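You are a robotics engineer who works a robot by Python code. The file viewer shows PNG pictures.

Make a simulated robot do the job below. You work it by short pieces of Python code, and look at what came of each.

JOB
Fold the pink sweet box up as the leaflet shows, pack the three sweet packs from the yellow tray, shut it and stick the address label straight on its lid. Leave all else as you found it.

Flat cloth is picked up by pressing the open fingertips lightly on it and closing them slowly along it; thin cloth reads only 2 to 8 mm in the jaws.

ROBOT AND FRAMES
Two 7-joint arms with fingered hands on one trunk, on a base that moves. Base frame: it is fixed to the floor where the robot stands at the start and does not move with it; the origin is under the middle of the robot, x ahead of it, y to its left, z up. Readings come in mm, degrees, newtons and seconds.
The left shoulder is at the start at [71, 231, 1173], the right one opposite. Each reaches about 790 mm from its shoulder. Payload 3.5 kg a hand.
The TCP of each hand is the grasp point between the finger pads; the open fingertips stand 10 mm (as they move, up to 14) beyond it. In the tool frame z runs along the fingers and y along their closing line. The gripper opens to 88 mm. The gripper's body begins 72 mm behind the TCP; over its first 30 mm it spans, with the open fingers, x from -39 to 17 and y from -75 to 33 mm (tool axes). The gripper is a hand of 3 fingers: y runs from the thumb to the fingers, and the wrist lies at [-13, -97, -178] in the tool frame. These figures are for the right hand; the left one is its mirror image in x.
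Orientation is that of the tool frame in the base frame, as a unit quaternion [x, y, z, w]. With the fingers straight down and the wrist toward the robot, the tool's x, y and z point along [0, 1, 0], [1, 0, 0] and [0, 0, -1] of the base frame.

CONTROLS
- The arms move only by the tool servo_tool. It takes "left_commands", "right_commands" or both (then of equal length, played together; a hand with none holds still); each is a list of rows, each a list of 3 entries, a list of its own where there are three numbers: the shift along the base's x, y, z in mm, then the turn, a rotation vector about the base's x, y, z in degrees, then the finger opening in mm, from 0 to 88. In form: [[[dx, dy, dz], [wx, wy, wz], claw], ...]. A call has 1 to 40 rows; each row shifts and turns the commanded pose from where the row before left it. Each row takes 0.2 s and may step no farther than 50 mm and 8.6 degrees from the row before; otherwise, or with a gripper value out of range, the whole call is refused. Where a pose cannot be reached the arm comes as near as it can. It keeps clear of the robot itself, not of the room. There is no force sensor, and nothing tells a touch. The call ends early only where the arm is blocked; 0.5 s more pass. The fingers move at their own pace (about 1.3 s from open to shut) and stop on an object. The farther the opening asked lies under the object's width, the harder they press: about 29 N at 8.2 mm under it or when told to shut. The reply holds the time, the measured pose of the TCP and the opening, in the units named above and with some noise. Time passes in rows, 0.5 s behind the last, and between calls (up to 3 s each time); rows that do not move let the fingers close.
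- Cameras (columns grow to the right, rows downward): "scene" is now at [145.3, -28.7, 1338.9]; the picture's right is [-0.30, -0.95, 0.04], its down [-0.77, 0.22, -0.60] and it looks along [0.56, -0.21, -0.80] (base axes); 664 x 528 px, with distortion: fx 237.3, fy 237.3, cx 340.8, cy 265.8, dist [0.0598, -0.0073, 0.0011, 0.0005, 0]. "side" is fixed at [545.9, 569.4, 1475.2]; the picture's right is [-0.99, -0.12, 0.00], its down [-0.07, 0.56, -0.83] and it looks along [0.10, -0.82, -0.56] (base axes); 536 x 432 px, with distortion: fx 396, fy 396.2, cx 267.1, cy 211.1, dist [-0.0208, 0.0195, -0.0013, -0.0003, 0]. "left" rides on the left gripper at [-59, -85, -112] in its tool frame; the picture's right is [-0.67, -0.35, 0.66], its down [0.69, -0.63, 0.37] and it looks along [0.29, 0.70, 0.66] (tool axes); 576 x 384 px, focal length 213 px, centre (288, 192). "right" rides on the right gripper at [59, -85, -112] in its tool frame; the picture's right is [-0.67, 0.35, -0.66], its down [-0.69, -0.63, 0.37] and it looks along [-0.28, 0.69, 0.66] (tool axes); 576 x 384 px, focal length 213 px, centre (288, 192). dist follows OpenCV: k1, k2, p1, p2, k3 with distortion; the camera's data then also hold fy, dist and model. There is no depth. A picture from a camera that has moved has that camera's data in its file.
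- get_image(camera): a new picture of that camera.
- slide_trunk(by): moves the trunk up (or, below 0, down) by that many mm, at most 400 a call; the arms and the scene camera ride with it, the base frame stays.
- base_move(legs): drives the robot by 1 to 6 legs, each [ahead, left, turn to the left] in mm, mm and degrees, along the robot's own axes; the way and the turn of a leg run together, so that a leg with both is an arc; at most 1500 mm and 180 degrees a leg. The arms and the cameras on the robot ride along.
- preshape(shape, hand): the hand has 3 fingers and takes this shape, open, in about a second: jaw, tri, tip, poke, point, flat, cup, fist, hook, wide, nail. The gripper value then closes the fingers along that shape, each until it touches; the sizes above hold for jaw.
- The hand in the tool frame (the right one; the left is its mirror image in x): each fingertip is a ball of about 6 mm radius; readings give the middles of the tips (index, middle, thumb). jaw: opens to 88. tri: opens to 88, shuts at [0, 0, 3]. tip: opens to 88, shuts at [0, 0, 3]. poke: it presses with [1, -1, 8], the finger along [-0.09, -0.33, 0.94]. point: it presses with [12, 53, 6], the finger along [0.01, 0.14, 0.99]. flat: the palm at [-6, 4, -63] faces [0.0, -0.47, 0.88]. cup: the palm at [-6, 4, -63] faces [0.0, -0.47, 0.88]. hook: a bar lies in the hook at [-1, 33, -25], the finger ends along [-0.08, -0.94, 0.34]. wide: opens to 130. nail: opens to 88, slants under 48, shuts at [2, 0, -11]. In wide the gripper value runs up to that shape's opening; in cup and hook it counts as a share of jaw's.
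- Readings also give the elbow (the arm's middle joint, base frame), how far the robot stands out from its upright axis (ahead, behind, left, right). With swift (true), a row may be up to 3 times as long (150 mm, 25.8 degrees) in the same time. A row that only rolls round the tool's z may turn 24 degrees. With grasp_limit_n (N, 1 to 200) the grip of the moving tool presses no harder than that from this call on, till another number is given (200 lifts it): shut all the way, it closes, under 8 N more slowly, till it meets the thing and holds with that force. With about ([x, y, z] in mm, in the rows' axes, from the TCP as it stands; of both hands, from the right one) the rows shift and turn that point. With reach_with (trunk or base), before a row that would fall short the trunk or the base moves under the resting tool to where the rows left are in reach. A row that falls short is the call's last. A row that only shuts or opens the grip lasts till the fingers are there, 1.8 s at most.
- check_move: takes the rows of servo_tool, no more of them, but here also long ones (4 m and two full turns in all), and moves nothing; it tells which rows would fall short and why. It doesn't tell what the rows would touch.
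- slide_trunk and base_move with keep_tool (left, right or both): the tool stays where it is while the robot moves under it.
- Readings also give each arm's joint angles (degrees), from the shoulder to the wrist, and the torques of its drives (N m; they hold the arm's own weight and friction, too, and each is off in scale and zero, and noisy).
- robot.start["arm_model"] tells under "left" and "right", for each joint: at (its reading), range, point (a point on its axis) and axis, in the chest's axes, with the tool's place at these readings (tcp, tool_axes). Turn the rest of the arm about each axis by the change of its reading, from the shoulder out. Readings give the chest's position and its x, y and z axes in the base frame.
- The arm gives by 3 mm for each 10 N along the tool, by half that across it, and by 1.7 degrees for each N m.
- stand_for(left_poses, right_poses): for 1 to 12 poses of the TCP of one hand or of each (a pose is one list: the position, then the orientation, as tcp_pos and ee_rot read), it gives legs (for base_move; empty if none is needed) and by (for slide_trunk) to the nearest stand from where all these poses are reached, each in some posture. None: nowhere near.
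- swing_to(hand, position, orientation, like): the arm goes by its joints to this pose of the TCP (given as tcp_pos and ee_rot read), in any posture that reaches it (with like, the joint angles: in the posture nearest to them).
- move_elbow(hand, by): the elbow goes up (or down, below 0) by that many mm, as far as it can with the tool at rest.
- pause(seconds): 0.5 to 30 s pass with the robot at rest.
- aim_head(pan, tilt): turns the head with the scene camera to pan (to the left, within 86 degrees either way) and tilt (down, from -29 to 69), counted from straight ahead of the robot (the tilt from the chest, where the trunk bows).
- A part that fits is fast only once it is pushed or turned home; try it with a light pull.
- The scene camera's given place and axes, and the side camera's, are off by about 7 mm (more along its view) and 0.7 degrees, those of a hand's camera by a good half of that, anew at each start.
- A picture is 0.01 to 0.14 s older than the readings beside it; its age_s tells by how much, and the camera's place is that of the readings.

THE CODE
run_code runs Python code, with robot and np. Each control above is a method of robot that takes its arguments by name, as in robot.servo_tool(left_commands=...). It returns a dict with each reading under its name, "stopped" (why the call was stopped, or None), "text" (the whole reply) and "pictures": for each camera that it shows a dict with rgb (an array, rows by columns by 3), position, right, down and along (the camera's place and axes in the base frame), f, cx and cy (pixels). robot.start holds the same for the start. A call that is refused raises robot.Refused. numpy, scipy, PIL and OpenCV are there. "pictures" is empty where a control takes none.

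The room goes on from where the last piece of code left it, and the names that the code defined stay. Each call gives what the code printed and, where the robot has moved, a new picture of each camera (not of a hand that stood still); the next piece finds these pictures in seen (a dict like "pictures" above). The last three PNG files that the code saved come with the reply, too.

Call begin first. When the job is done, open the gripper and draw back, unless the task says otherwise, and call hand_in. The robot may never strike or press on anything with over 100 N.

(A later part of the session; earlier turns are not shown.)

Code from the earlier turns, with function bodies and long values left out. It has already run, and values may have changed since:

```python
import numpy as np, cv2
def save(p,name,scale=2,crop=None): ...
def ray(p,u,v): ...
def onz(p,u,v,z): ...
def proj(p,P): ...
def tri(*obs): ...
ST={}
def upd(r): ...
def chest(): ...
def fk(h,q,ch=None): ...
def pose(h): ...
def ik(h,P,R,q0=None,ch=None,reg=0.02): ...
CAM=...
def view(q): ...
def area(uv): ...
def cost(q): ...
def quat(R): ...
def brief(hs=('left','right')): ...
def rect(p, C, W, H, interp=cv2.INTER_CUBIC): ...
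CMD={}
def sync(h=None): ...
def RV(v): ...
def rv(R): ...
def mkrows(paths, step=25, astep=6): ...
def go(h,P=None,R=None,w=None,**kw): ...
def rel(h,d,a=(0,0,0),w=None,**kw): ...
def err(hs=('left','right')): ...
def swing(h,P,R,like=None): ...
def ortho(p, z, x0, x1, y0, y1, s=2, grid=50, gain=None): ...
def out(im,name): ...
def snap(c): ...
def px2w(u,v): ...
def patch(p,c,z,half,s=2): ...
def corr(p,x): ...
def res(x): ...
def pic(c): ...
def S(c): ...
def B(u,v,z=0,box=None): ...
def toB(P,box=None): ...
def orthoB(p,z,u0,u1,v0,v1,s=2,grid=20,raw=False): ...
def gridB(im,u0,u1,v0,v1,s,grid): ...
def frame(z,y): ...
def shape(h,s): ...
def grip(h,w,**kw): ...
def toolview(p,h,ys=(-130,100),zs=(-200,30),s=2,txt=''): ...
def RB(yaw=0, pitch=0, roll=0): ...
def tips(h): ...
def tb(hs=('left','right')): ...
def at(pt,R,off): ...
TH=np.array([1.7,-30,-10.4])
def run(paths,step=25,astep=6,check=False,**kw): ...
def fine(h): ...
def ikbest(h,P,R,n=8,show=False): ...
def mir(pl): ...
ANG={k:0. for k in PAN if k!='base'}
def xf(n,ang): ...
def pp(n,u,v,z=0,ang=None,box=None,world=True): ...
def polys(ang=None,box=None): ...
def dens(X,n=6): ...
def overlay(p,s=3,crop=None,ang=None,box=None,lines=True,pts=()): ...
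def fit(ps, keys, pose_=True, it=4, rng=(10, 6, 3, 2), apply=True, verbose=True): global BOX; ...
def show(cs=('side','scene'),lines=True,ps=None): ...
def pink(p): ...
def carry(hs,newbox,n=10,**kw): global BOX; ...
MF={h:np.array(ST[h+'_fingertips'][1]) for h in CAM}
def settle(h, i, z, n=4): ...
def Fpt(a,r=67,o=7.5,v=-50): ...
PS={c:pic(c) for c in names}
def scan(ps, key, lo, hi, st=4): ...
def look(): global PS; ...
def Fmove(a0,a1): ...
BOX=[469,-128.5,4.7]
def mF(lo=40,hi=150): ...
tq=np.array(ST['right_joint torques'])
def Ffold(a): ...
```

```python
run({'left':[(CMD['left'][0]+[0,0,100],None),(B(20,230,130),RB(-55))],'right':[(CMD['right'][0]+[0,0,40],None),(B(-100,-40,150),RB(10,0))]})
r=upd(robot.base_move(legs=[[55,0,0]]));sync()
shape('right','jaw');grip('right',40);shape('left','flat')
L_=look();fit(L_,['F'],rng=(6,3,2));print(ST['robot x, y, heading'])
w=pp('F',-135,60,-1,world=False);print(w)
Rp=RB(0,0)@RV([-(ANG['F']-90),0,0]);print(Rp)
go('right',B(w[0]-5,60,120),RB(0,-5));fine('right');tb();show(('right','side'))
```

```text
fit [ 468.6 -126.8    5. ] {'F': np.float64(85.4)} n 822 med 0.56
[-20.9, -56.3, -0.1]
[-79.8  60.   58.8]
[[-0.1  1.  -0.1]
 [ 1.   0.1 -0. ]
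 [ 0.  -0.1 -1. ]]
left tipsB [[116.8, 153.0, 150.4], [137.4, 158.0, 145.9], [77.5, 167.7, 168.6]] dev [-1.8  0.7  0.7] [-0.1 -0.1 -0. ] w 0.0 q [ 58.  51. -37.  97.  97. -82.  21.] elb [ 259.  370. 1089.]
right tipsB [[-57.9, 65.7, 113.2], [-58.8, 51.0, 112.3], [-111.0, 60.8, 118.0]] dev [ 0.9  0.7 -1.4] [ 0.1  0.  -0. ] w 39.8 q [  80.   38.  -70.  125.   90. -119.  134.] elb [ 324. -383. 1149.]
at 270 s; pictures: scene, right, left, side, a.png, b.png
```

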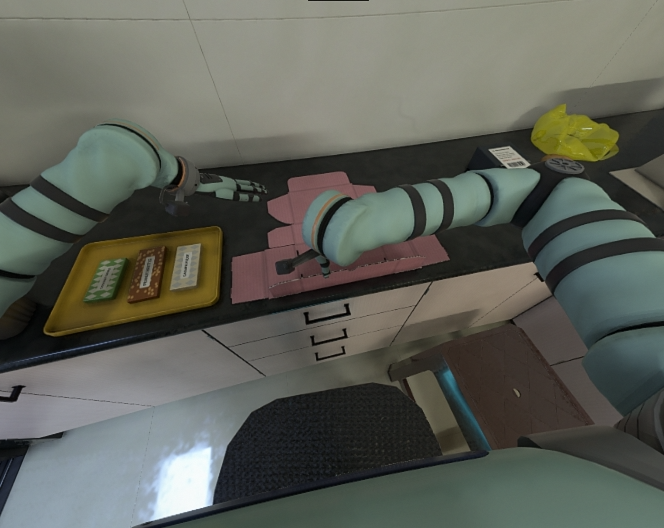

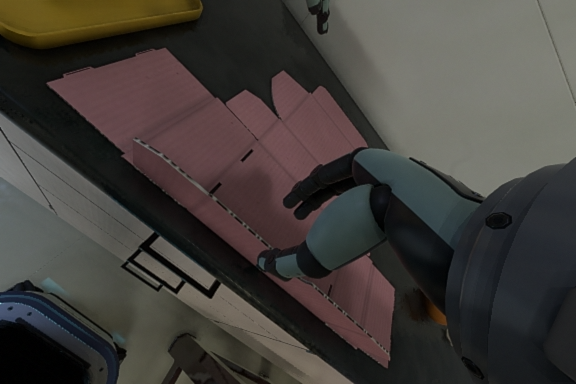

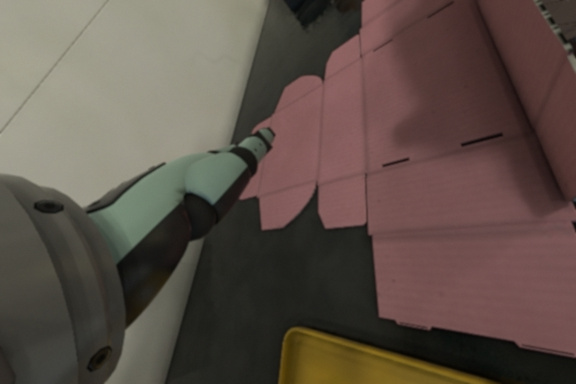

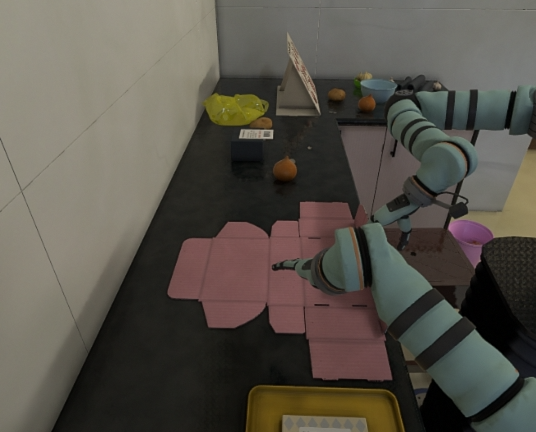

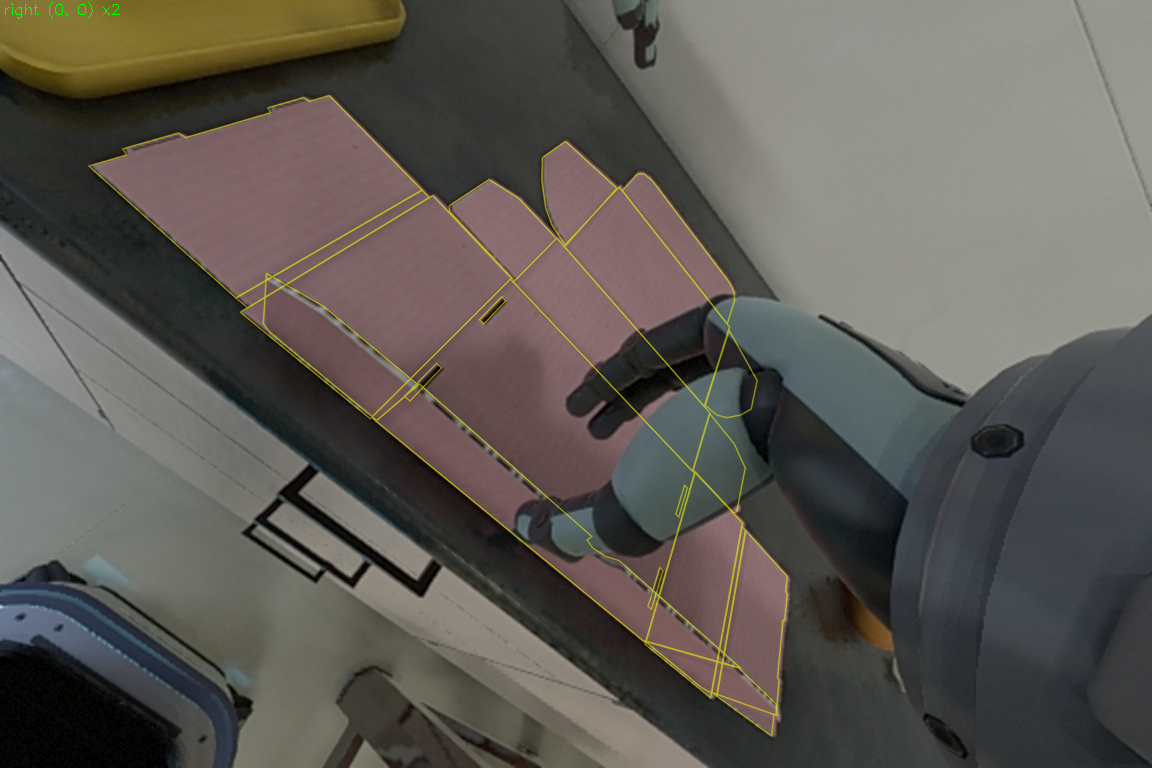

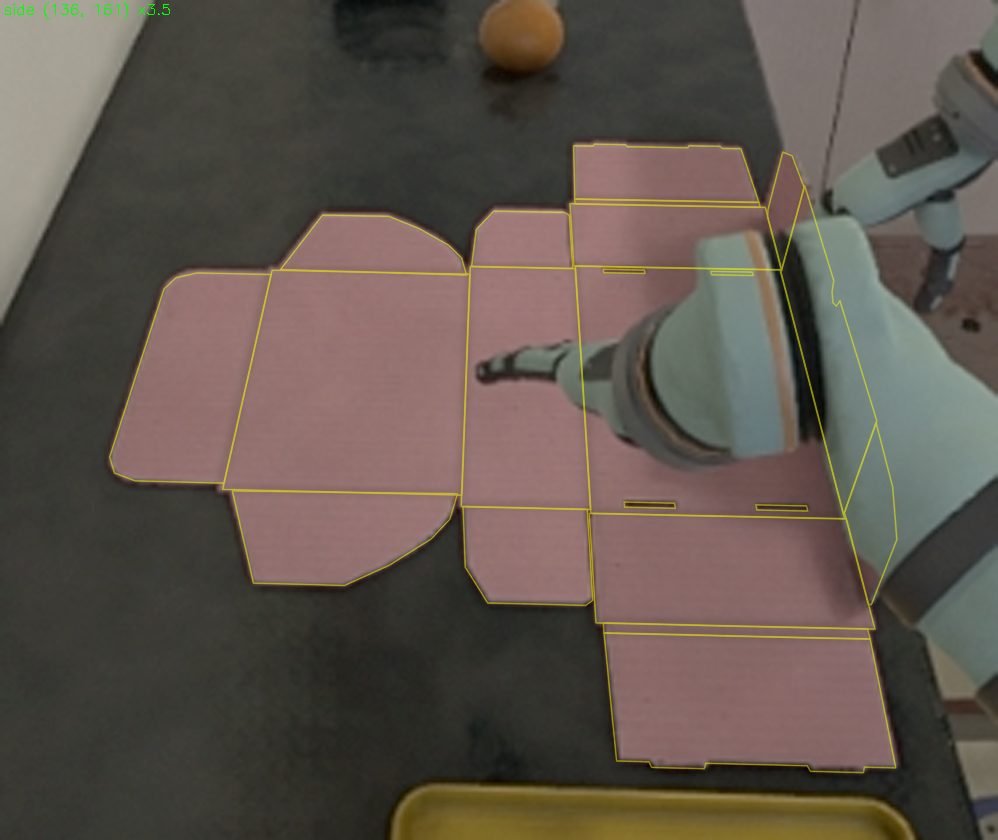

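```python
go('right',B(-79,60,56),RB(0,-4),step=12)
grip('right',0,grasp_limit_n=15);tb(('right',))
Pp,Rp=CMD['right'][0].copy(),CMD['right'][1].copy()
eu,ev=RV([0,0,BOX[2]])[:,0],RV([0,0,BOX[2]])[:,1]
go('right',Pp+[0,0,60]+12*eu,RV(5*eu+6*ev)@Rp,step=6);tb(('right',))
L_=look();show(('left','side','scene'),ps=PS)
```

```text
right tipsB [[-78.5, 67.5, 49.2], [-76.6, 52.4, 49.2], [-87.4, 61.4, 50.2]] dev [ 0.2  1.9 -4. ] [ 0.  -0.4 -0. ] w 0.0 q [  71.   36.  -74.  122.   75. -114.  130.] elb [ 311. -381. 1091.]
right tipsB [[-68.0, 65.2, 109.9], [-67.2, 49.5, 108.7], [-77.2, 58.9, 112.0]] dev [-1.4 -0.7 -3.2] [ 0.1 -0.1  0.2] w 0.0 q [  76.   40.  -65.  120.   89. -110.  123.] elb [ 320. -394. 1128.]
at 276 s; pictures: scene, right, side, a.png, b.png, c.png
```

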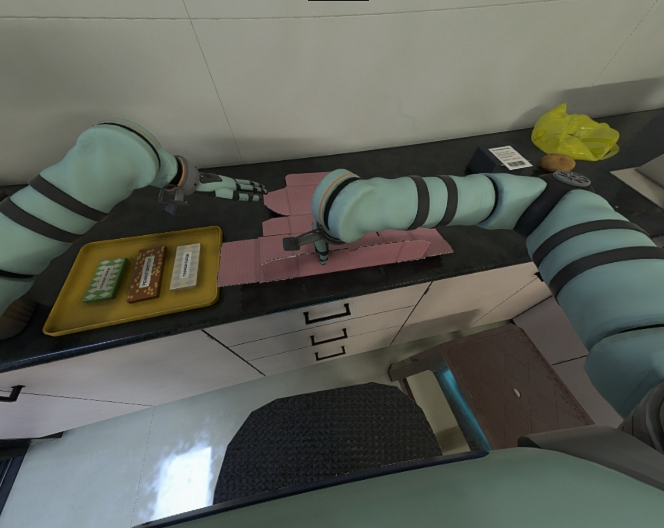

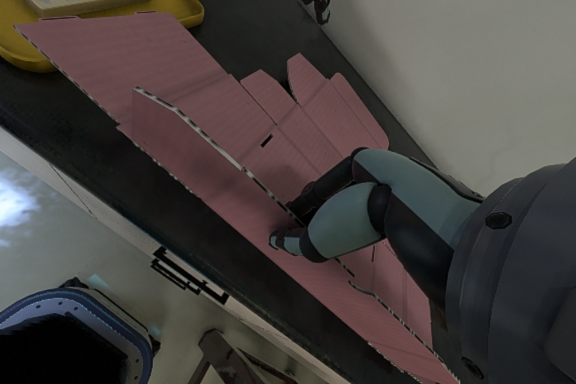

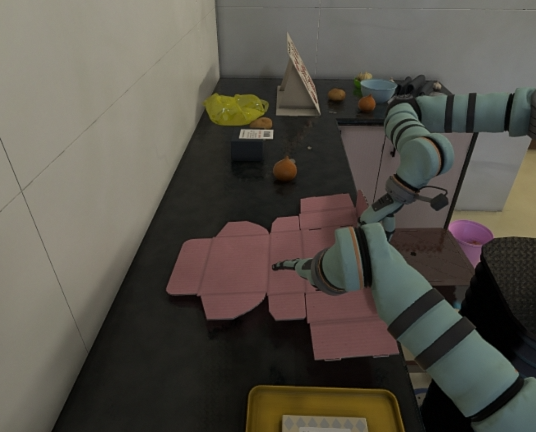

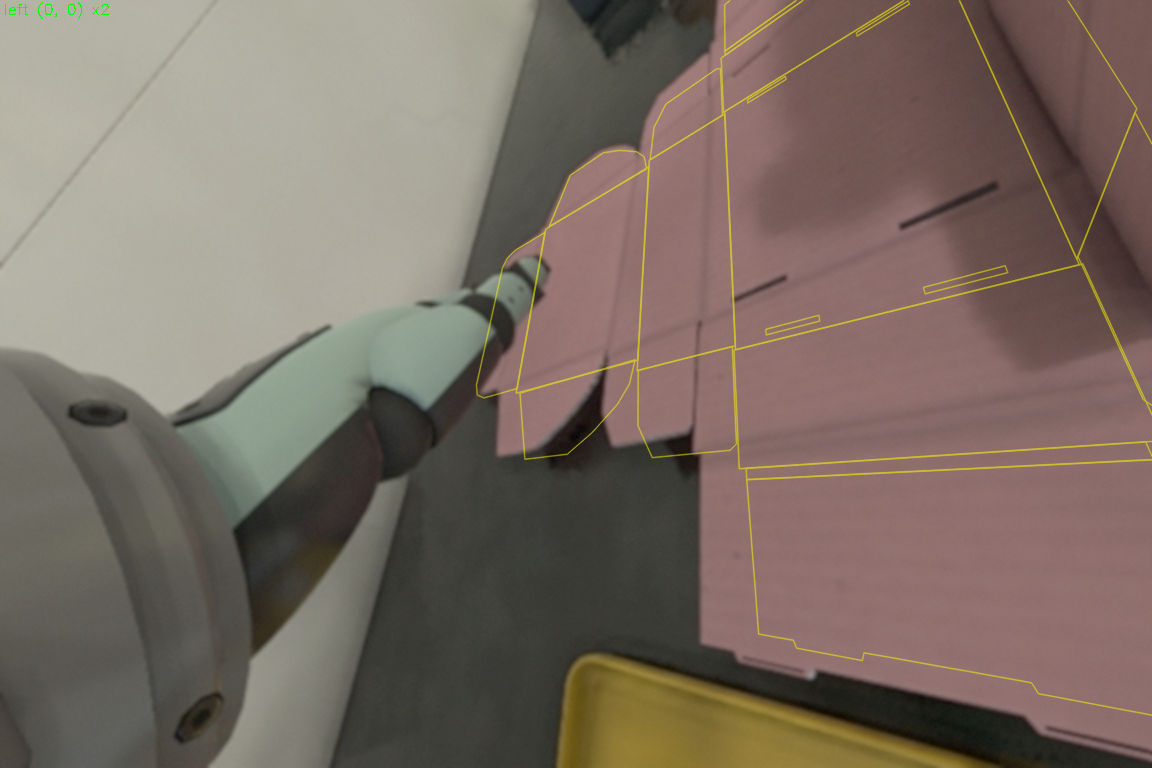

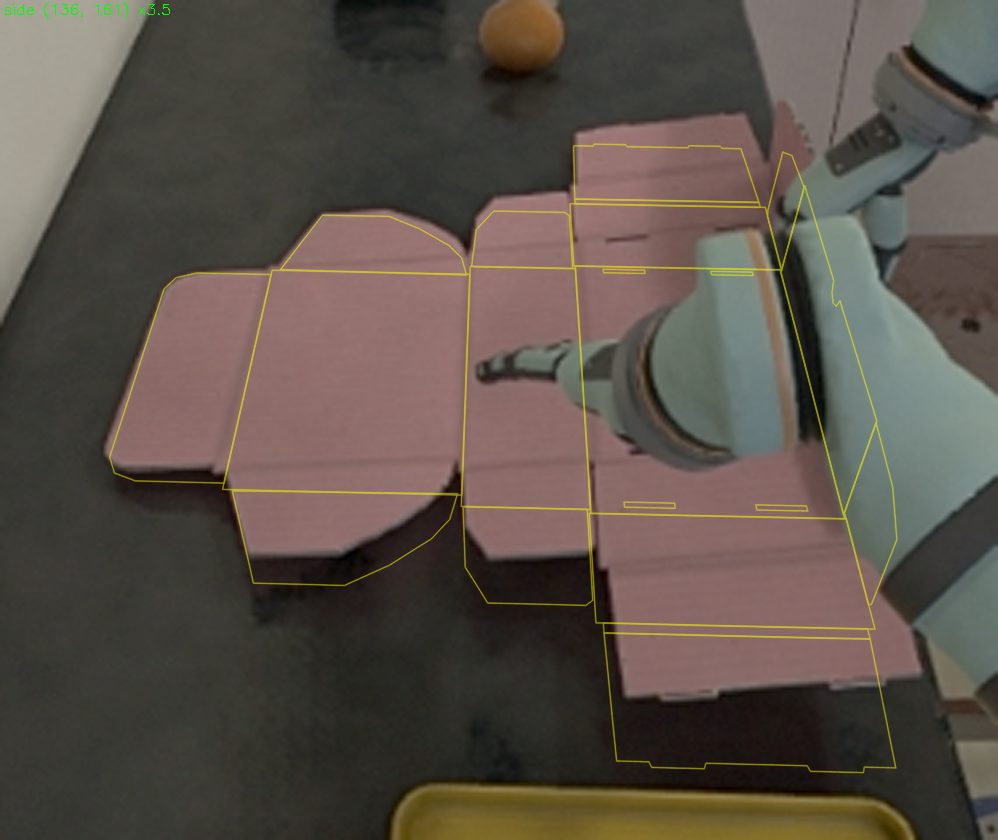

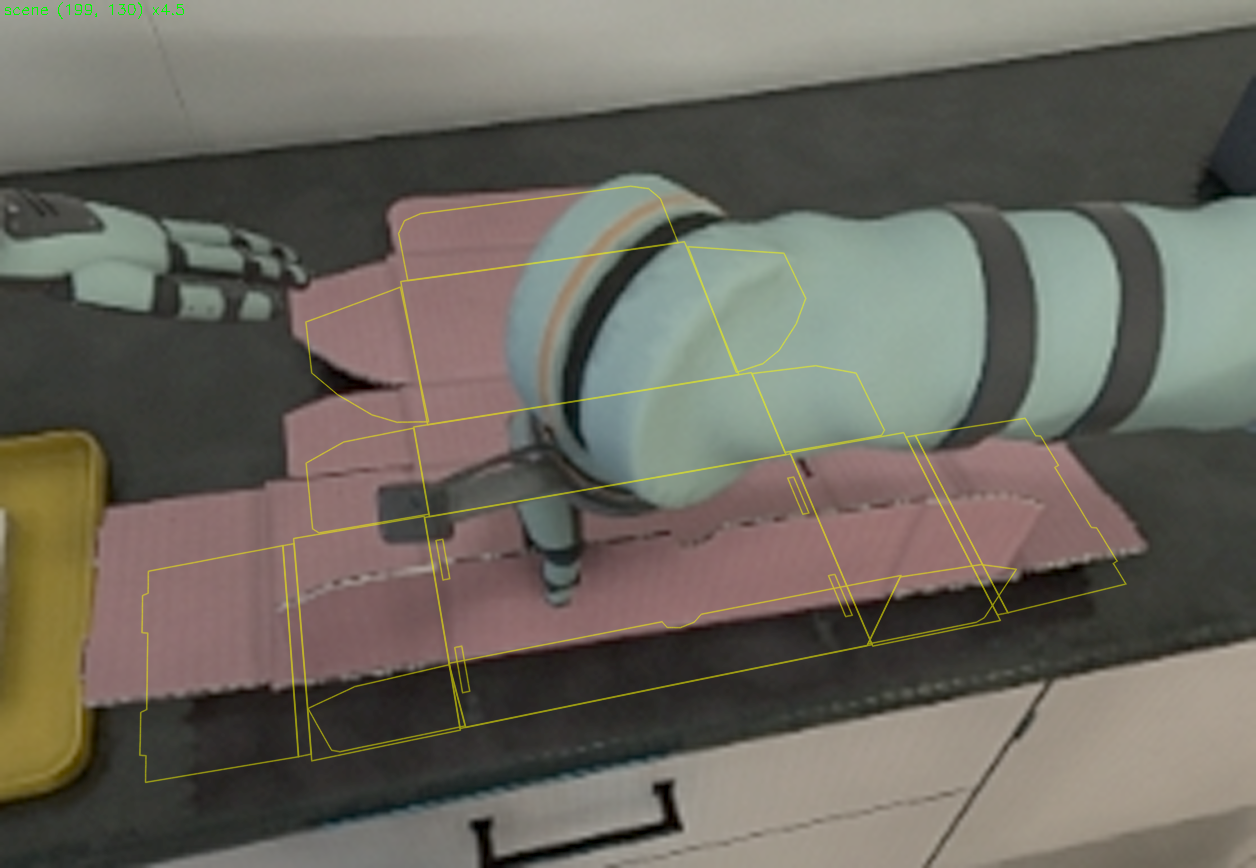

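```python
def cp(c,x,y,o=(0,0),s=2): return (PS[c],(x+.5)/s-.5+o[0],(y+.5)/s-.5+o[1])
sd=lambda x,y:cp('side',x,y,(136,161),3.5);sc=lambda x,y:cp('scene',x,y,(199,130),4.5)
for nm,o in {'wing far':[sd(250,555),cp('left',498,457),sc(291,292)],'wing near':[sd(342,552),cp('left',538,452),sc(298,340)],'ear top':[sd(488,558),cp('left',614,447),sc(284,417)],'side rear':[sd(625,696),cp('left',702,644),sc(102,509)]}.items():
    X,e=tri(*o);print(nm,toB(X),e)
def flatR(h,yaw,inc,roll):
    # flat hand: finger axis at heading yaw (box frame), inclined inc below level; roll>0 lifts the thumb side
    a=np.array([0,.75,.66]);a/=np.linalg.norm(a);pitch=(90-np.degrees(np.arctan2(a[1],a[2])))-inc
    R=RB(yaw,pitch);ax=R@a
    return RV(ax*roll*(1 if h=='right' else -1))@R
R=flatR('left',-55,25,45);print(R@[0,.75,.66],'cam',R@(CAM['left'][0]-MF['left']),'wrist',R@(np.array([13,-97,-178])-MF['left']),'thumb',R@(np.array([-33,48,-40])-MF['left']))
q=ikbest('left',*at(B(225,150,10),R,MF['left']),show=True)
for pt,y,i in [((160,145,140),-70,15),((60,140,170),-90,15),((-20,140,150),-105,20)]:
    print(pt);q,e=ik('left',*at(B(*pt),flatR('left',y,i,45),MF['left']),q0=q);print(q,e,fk('left',q)[2][3])
```

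```text
wing far [264.1 179.3  26.8] [0.5, 1.8, 1.5]
wing near [214.1 178.5  28.8] [1.4, 3.1, 2.2]
ear top [134.5 188.1  39.8] [0.4, 0.8, 0.7]
side rear [ 69.4 281.7  56.5] [0.5, 0.7, 0.2]
[ 0.6 -0.7 -0.4] cam [-169.1   79.1   97.8] wrist [-144.   174.2  100.6] thumb [-49.4   2.1  40.5]
4.9 [ 49.  31. -33.  57. 109. -55.   3.] 0.0 [ 262.  294. 1004.]
5.0 [ 50.  32. -35.  57. 111. -53.   3.] 0.1 [ 264.  297. 1007.]
6.3 [ 47.  27. -24.  57. 102. -60.   5.] 0.0 [257. 280. 990.]
(160, 145, 140)
[ 47.1  41.  -26.9  76.3 126.7 -68.7   4.7] 0.0036017246806660146 [ 246.   345.1 1022.8]
(60, 140, 170)
[ 46.5  46.9 -27.9  84.5 144.7 -86.7   4.6] 0.00492066805399544 [ 236.4  370.2 1037.9]
(-20, 140, 150)
[ 46.4  50.2 -32.7  90.7 151.7 -97.6   4.8] 0.0023397918427228337 [ 230.9  381.9 1046. ]
at 276 s; pictures: none, as the robot has not moved
```

```python
go('right',Pp+[0,0,85]+14*eu,RV(8*eu+8*ev)@Rp,step=6)
shape('left','point');upd(robot.pause(seconds=.5));PT={'left':np.array(ST['left_fingertips'][0])};PT['right']=PT['left']*[-1,1,1];print(ST['left_fingertips'])
def rodR(h,yaw,inc,roll):
    a=np.array([0,.45,.89]);a/=np.linalg.norm(a);pitch=(90-np.degrees(np.arctan2(a[1],a[2])))-inc
    R=RB(yaw,pitch);ax=R@a
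    return RV(ax*roll*(1 if h=='right' else -1))@R
R=rodR('left',-68,32,25);print('cam',R@(CAM['left'][0]-PT['left']),'wrist',R@(np.array([13,-97,-178])-PT['left']),'flange',R@(np.array([13,-55,-120])-PT['left']))
q=ikbest('left',*at(B(222,130,12),R,PT['left']),show=True)
c,C=chest();q,e=ik('left',*at(B(222,130,12),R,PT['left']),q0=q,ch=(c+[40,0,0],C));print(q,e)
L_=look();show(('left','side'),ps=PS)
```

```text
[[-10.8, 53.3, 0.0], [8.8, -5.9, -48.2], [-15.0, 25.5, -21.8]]
cam [-139.8  110.5   47.3] wrist [-102.4  198.5   70.2] flange [-68.5 142.4  41.4]
16.2 [ 64.  17. -18.  16. 125. -62. -57.] 0.5 [ 311.  211. 1047.]
16.9 [ 63.  17. -18.  17. 125. -62. -56.] 0.6 [ 310.  212. 1045.]
17.5 [ 63.  14.   9.  17.  99. -67. -54.] 0.7 [ 309.  207. 1042.]
[ 47.7  25.1 -24.6  50.6 116.6 -53.2 -39. ] 0.021843961411966113
at 279 s; pictures: scene, right, left, side, a.png, b.png
```

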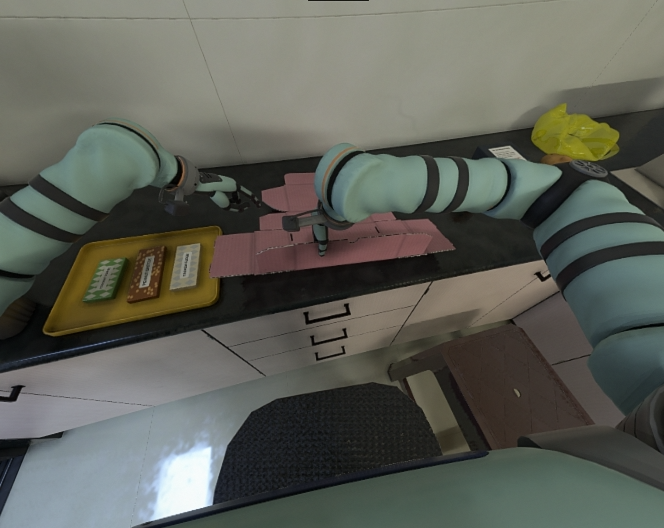

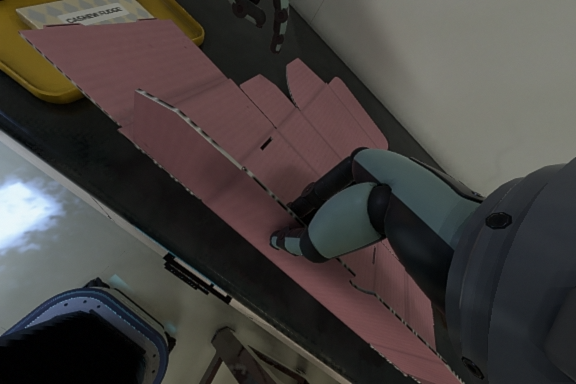

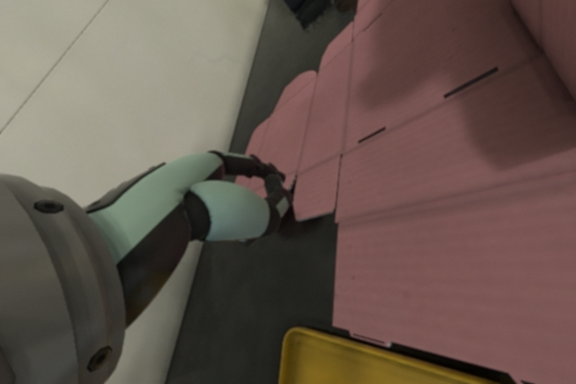

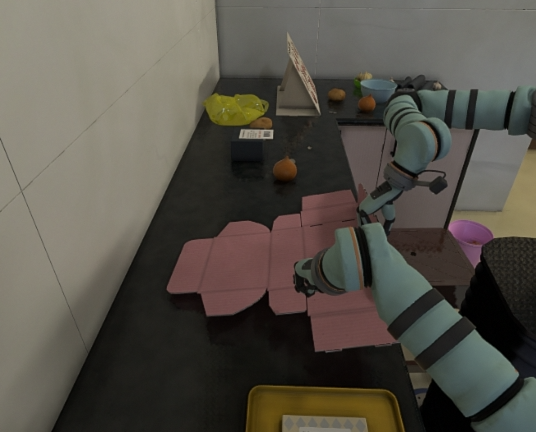

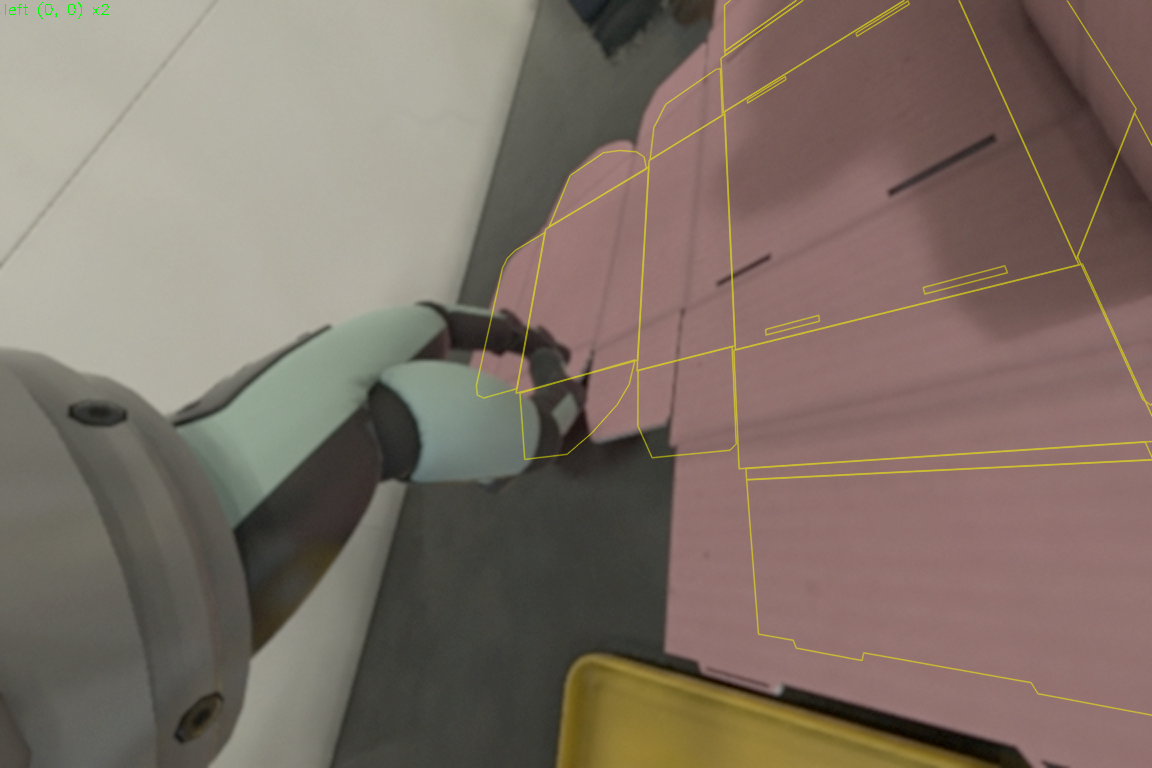

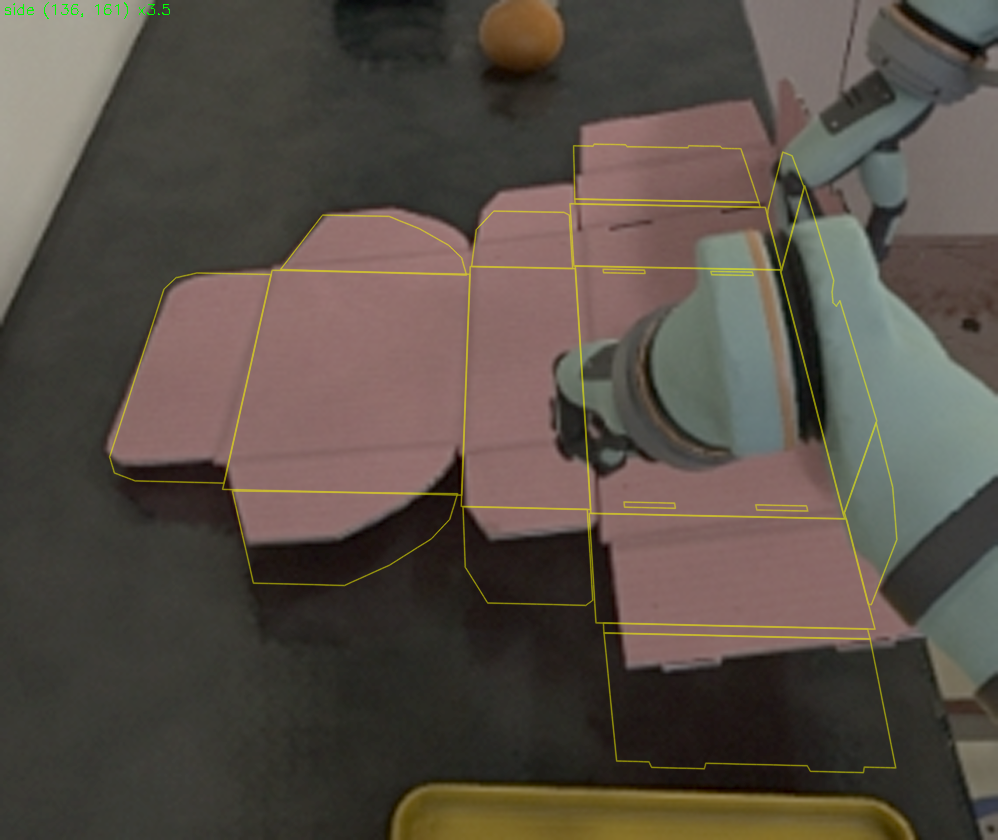

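```python
R=rodR('left',-75,32,25);c,C=chest()
for dx in (40,60,80):
    q,e=ik('left',*at(B(238,130,12),R,PT['left']),q0=[47.7,25,-24,50,116,-53,-39],ch=(c+[dx,0,0],C));q2,e2=ik('right',*pose('right'),ch=(c+[dx,0,0],C));print(dx,q,round(e,1),q2,round(e2,1))
go('left',*at(B(150,260,190),rodR('left',-75,40,25),PT['left']))
r=upd(robot.base_move(legs=[[60,0,0]],keep_tool='right'));brief();sync('left')
run({'left':[at(B(195,235,150),R,PT['left']),at(B(224,210,60),R,PT['left']),at(B(226,195,20),R,PT['left'])]});fine('left');tb()
L_=look();show(('left','side'),ps=PS)
```

```text
40 [ 65.3  17.5 -15.9  11.7 126.9 -72.  -58.3] 1.2 [  79.1   43.   -64.1  127.3   95.8 -110.3  129.8] 0.0
60 [ 53.3  22.6 -21.   37.6 123.4 -66.2 -46.2] 0.0 [  80.3   43.1  -65.6  131.1   96.6 -111.5  134.7] 0.0
80 [ 47.6  25.8 -23.4  49.7 121.5 -62.6 -41.2] 0.0 [  81.8   42.9  -67.3  134.8   97.5 -112.6  139.8] 0.0
left [ 629.1  189.5 1022.2] [0.912, 0.335, -0.097, 0.216] w 0.0 q [51.3, 52.2, -19.3, 73.0, 128.2, -81.4, -8.2] elb [301.8, 386.5, 1078.1]
right [398.3 -69.6 991.6] [0.667, 0.735, -0.029, -0.119] w 0.0 q [80.5, 42.5, -65.6, 131.3, 97.0, -112.5, 135.9] elb [381.1, -396.8, 1158.8]
t 282.1 stopped None chest [43.7, -50.8, 1178.8] [0.994, -0.0024, -0.1094] base [37.7, -51.3, -0.1]
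left tipsB [[224.9, 196.7, 19.8], [208.9, 273.7, 25.8], [206.4, 226.3, 26.7]] dev [-1.2  1.7 -0.2] [-0.   0.   0.2] w 0.0 q [ 47.  29. -15.  46. 124. -74. -42.] elb [313. 293. 997.]
right tipsB [[-63.7, 68.6, 136.2], [-63.3, 54.2, 135.0], [-73.8, 61.9, 138.9]] dev [ 0.6  3.  -1.9] [-0.1 -0.2  0.3] w 0.0 q [  80.   42.  -66.  131.   97. -112.  136.] elb [ 381. -397. 1159.]
at 285 s; pictures: scene, left, side, a.png, b.png
```

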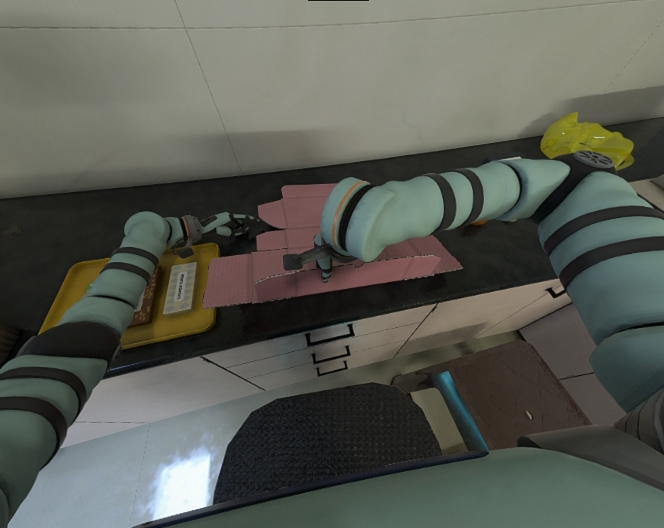

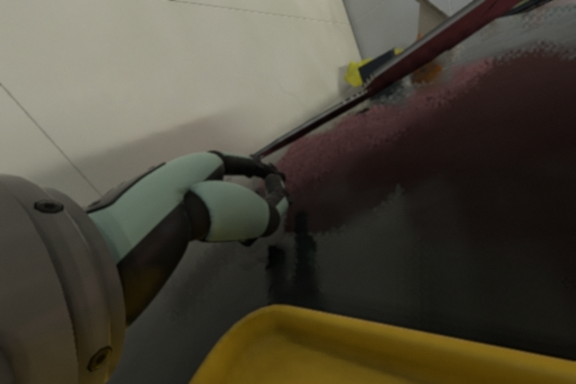

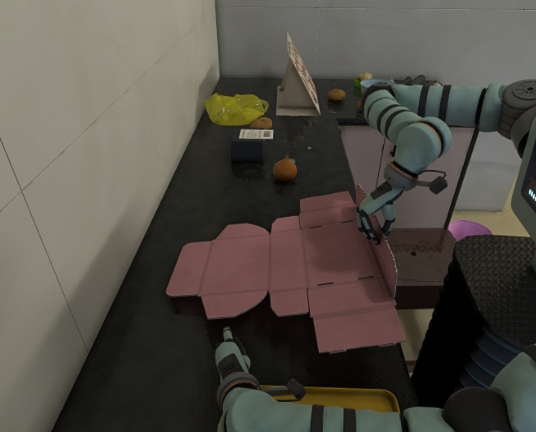

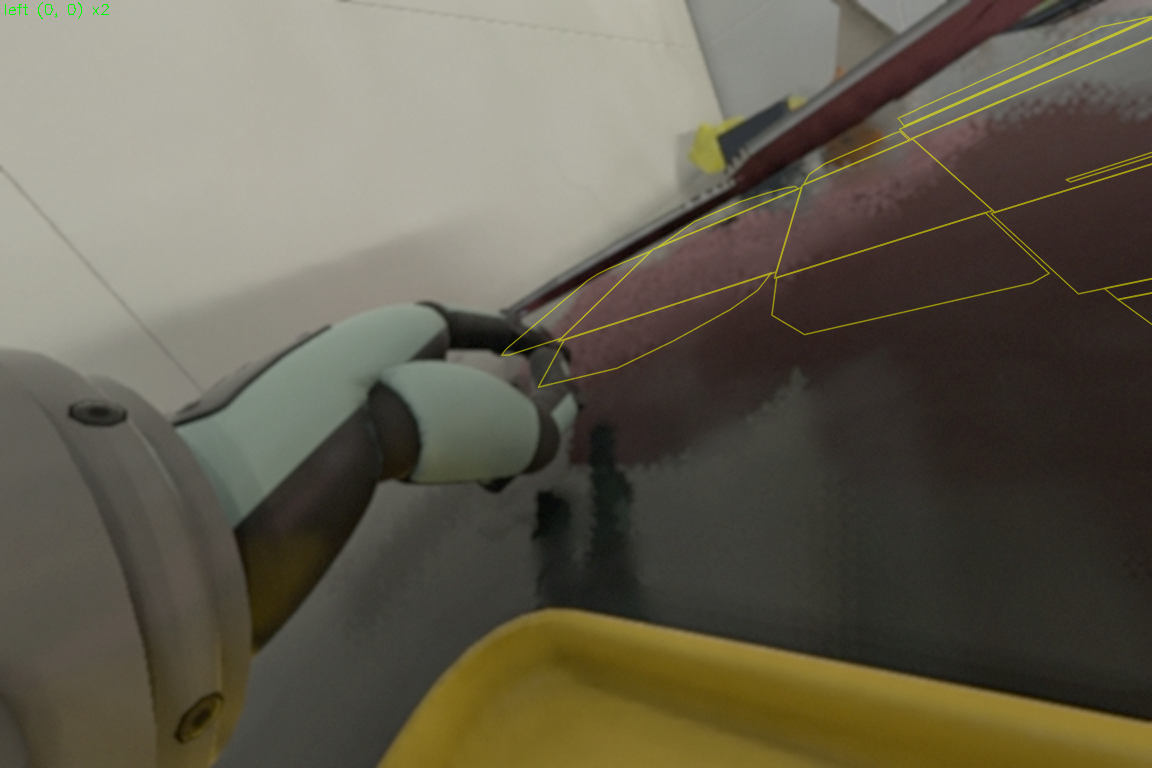

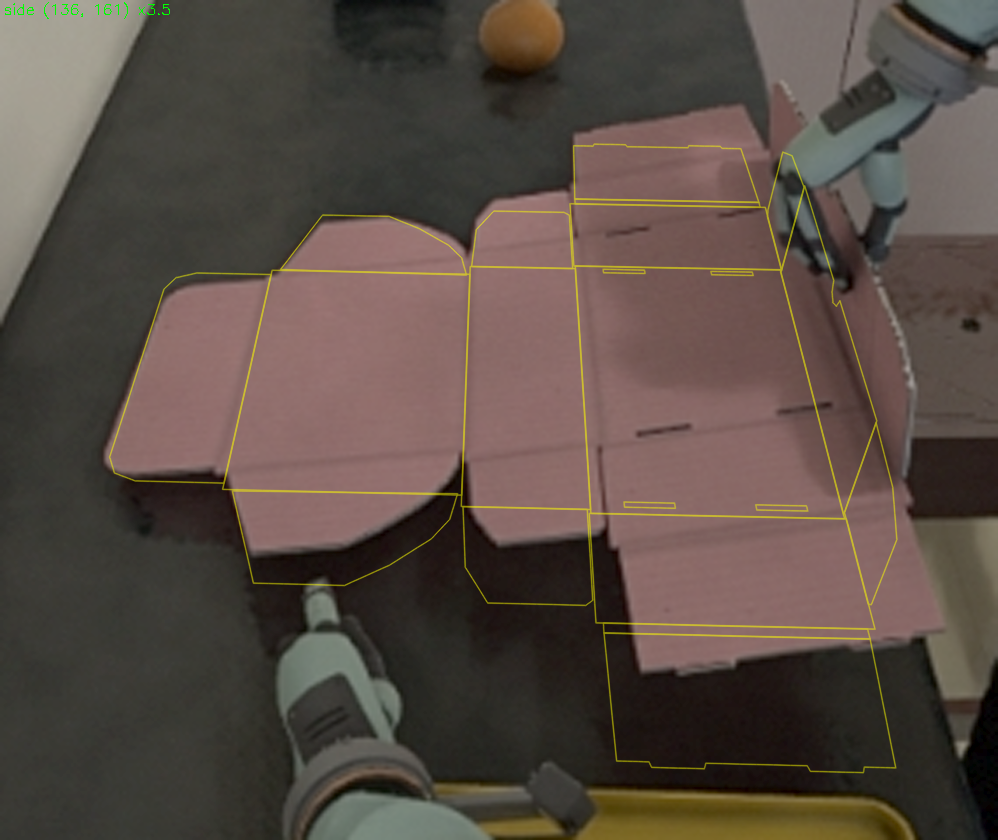

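```python
go('left',*at(B(236,145,15),R,PT['left']),step=10)
out(overlay(pic('side'),3.5,lines=False),'a.png')
go('right',Pp+[0,0,2],Rp,step=8);tb()
L_=look();out(overlay(PS['side'],3.5),'b.png');out(overlay(PS['left'],2),'c.png')
```

```text
left tipsB [[233.9, 145.0, 14.8], [217.9, 222.0, 20.8], [215.4, 174.6, 21.7]] dev [-2.1 -0.  -0.2] [ 0.  -0.1  0.1] w 80.5 q [ 51.  24. -16.  42. 120. -69. -43.] elb [ 328.  262. 1000.]
right tipsB [[-76.4, 68.1, 51.9], [-75.9, 53.2, 51.8], [-86.8, 62.7, 54.3]] dev [ 1.4  2.9 -2.6] [-0.4 -0.4  0.1] w 0.0 q [  76.   34.  -82.  132.   81. -122.  148.] elb [ 383. -365. 1112.]
at 290 s; pictures: scene, right, left, side, a.png, b.png, c.png
```

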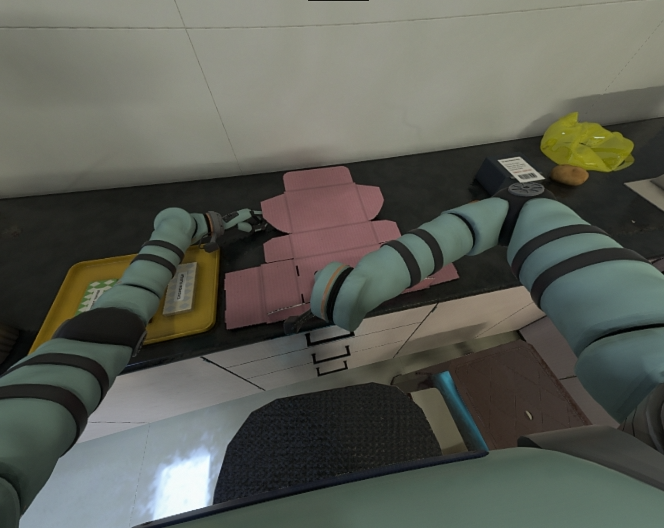

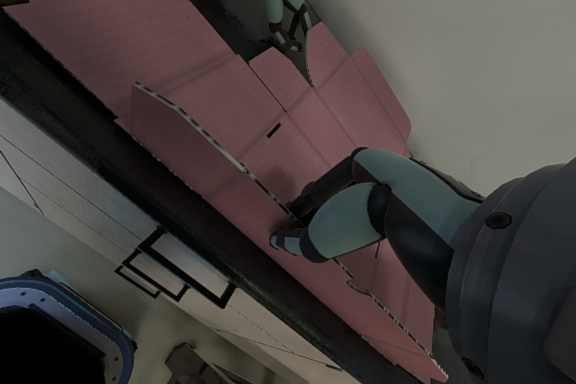

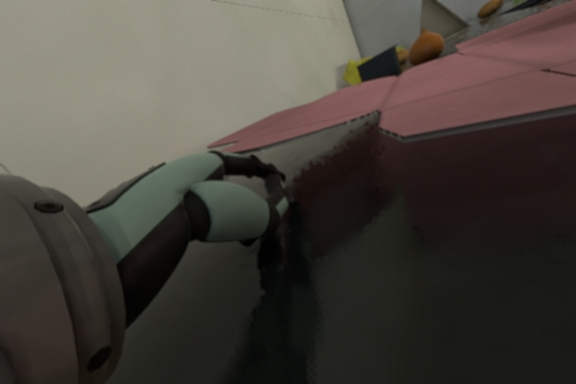

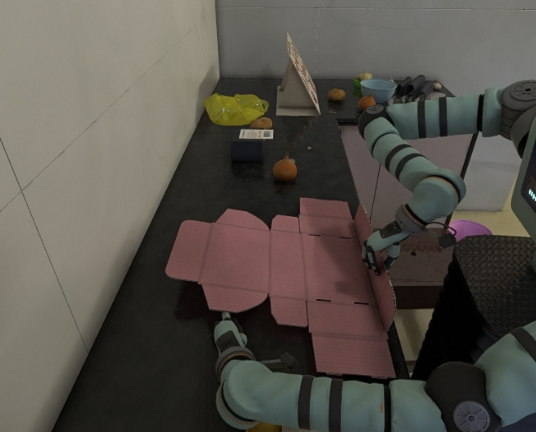

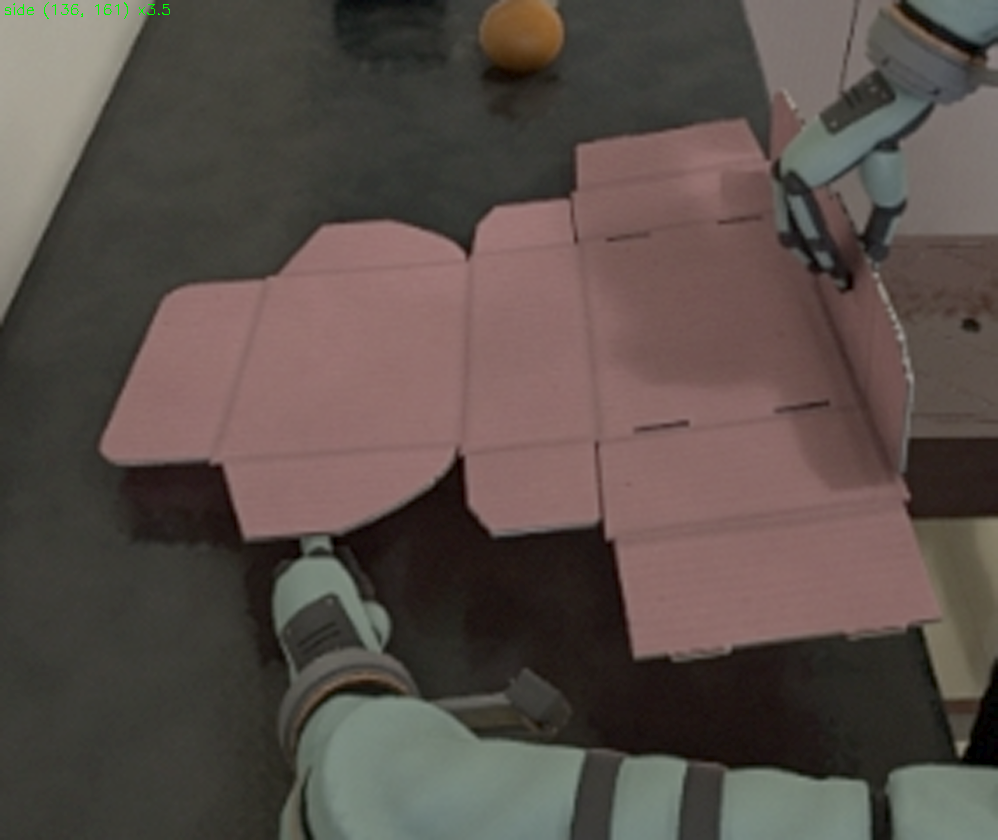

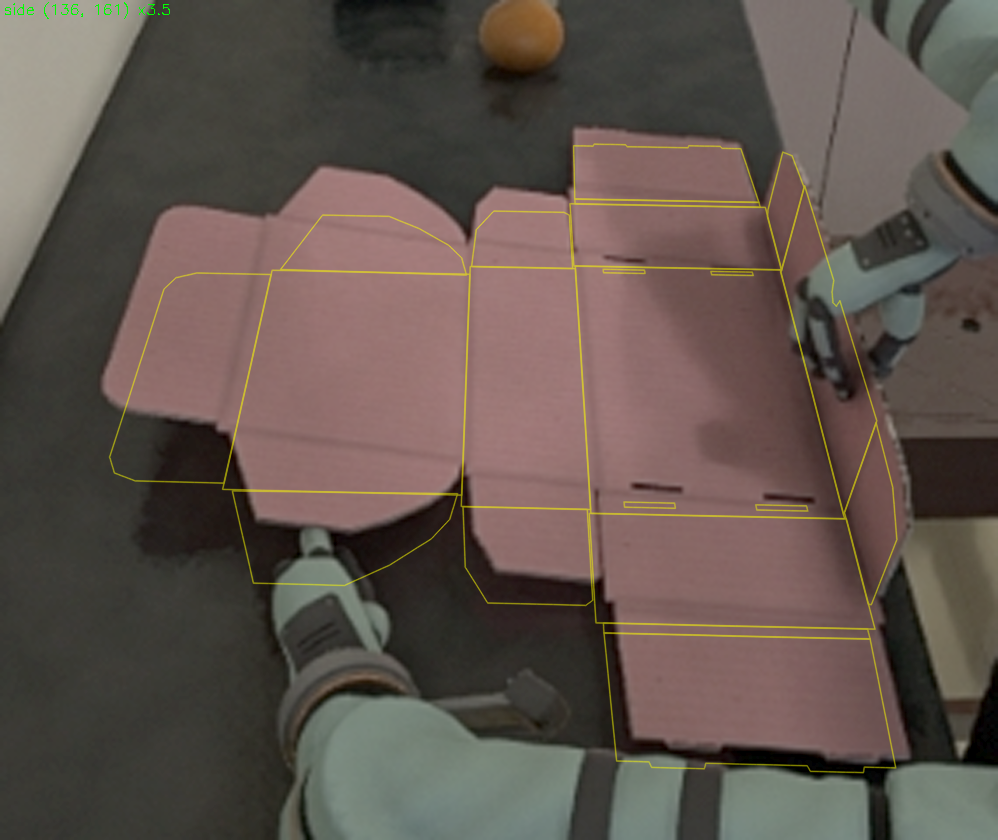

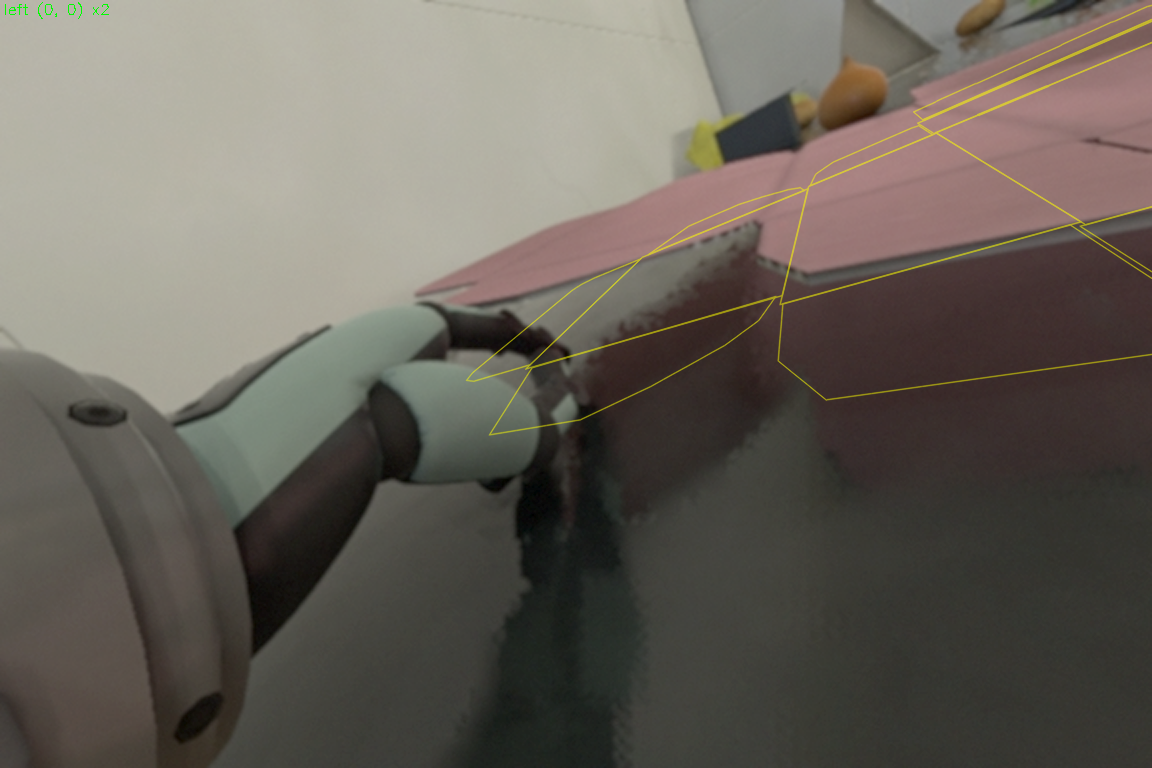

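```python
grip('right',40)
run({'right':[(B(-80,60,125),None),(B(0,-10,130),RB(60))]});grip('right',70)
go('right',B(5,-10,50),RB(60));fine('right');go('right',B(5,-10,5),step=5);tb()
ANG['K']=12;ANG['L']=3
L_=look();fit(L_,['K','L','F'],rng=(12,6,3,2));show(('left','side','scene'),ps=PS)
```

```text
left tipsB [[232.6, 144.8, 15.0], [217.8, 220.7, 20.7], [215.3, 173.3, 21.6]] dev [-2.3 -1.3 -0.3] [ 0.  -0.1  0.1] w 80.4 q [ 51.  24. -16.  42. 120. -69. -43.] elb [327. 260. 999.]
right tipsB [[19.3, 28.5, 7.6], [32.0, 20.7, 8.5], [-16.9, -45.4, 7.9]] dev [-1.1  0.9  5.1] [ 0.4 -0.4  0.1] w 67.7 q [ 47.  49. -52. 112.  81. -66.  15.] elb [ 290. -473. 1034.]
fit [ 466.9 -130.1    5.2] {'K': np.float64(12.2), 'L': np.float64(0.7), 'F': np.float64(83.9)} n 680 med 0.46
at 300 s; pictures: scene, right, side, a.png, b.png, c.png
```

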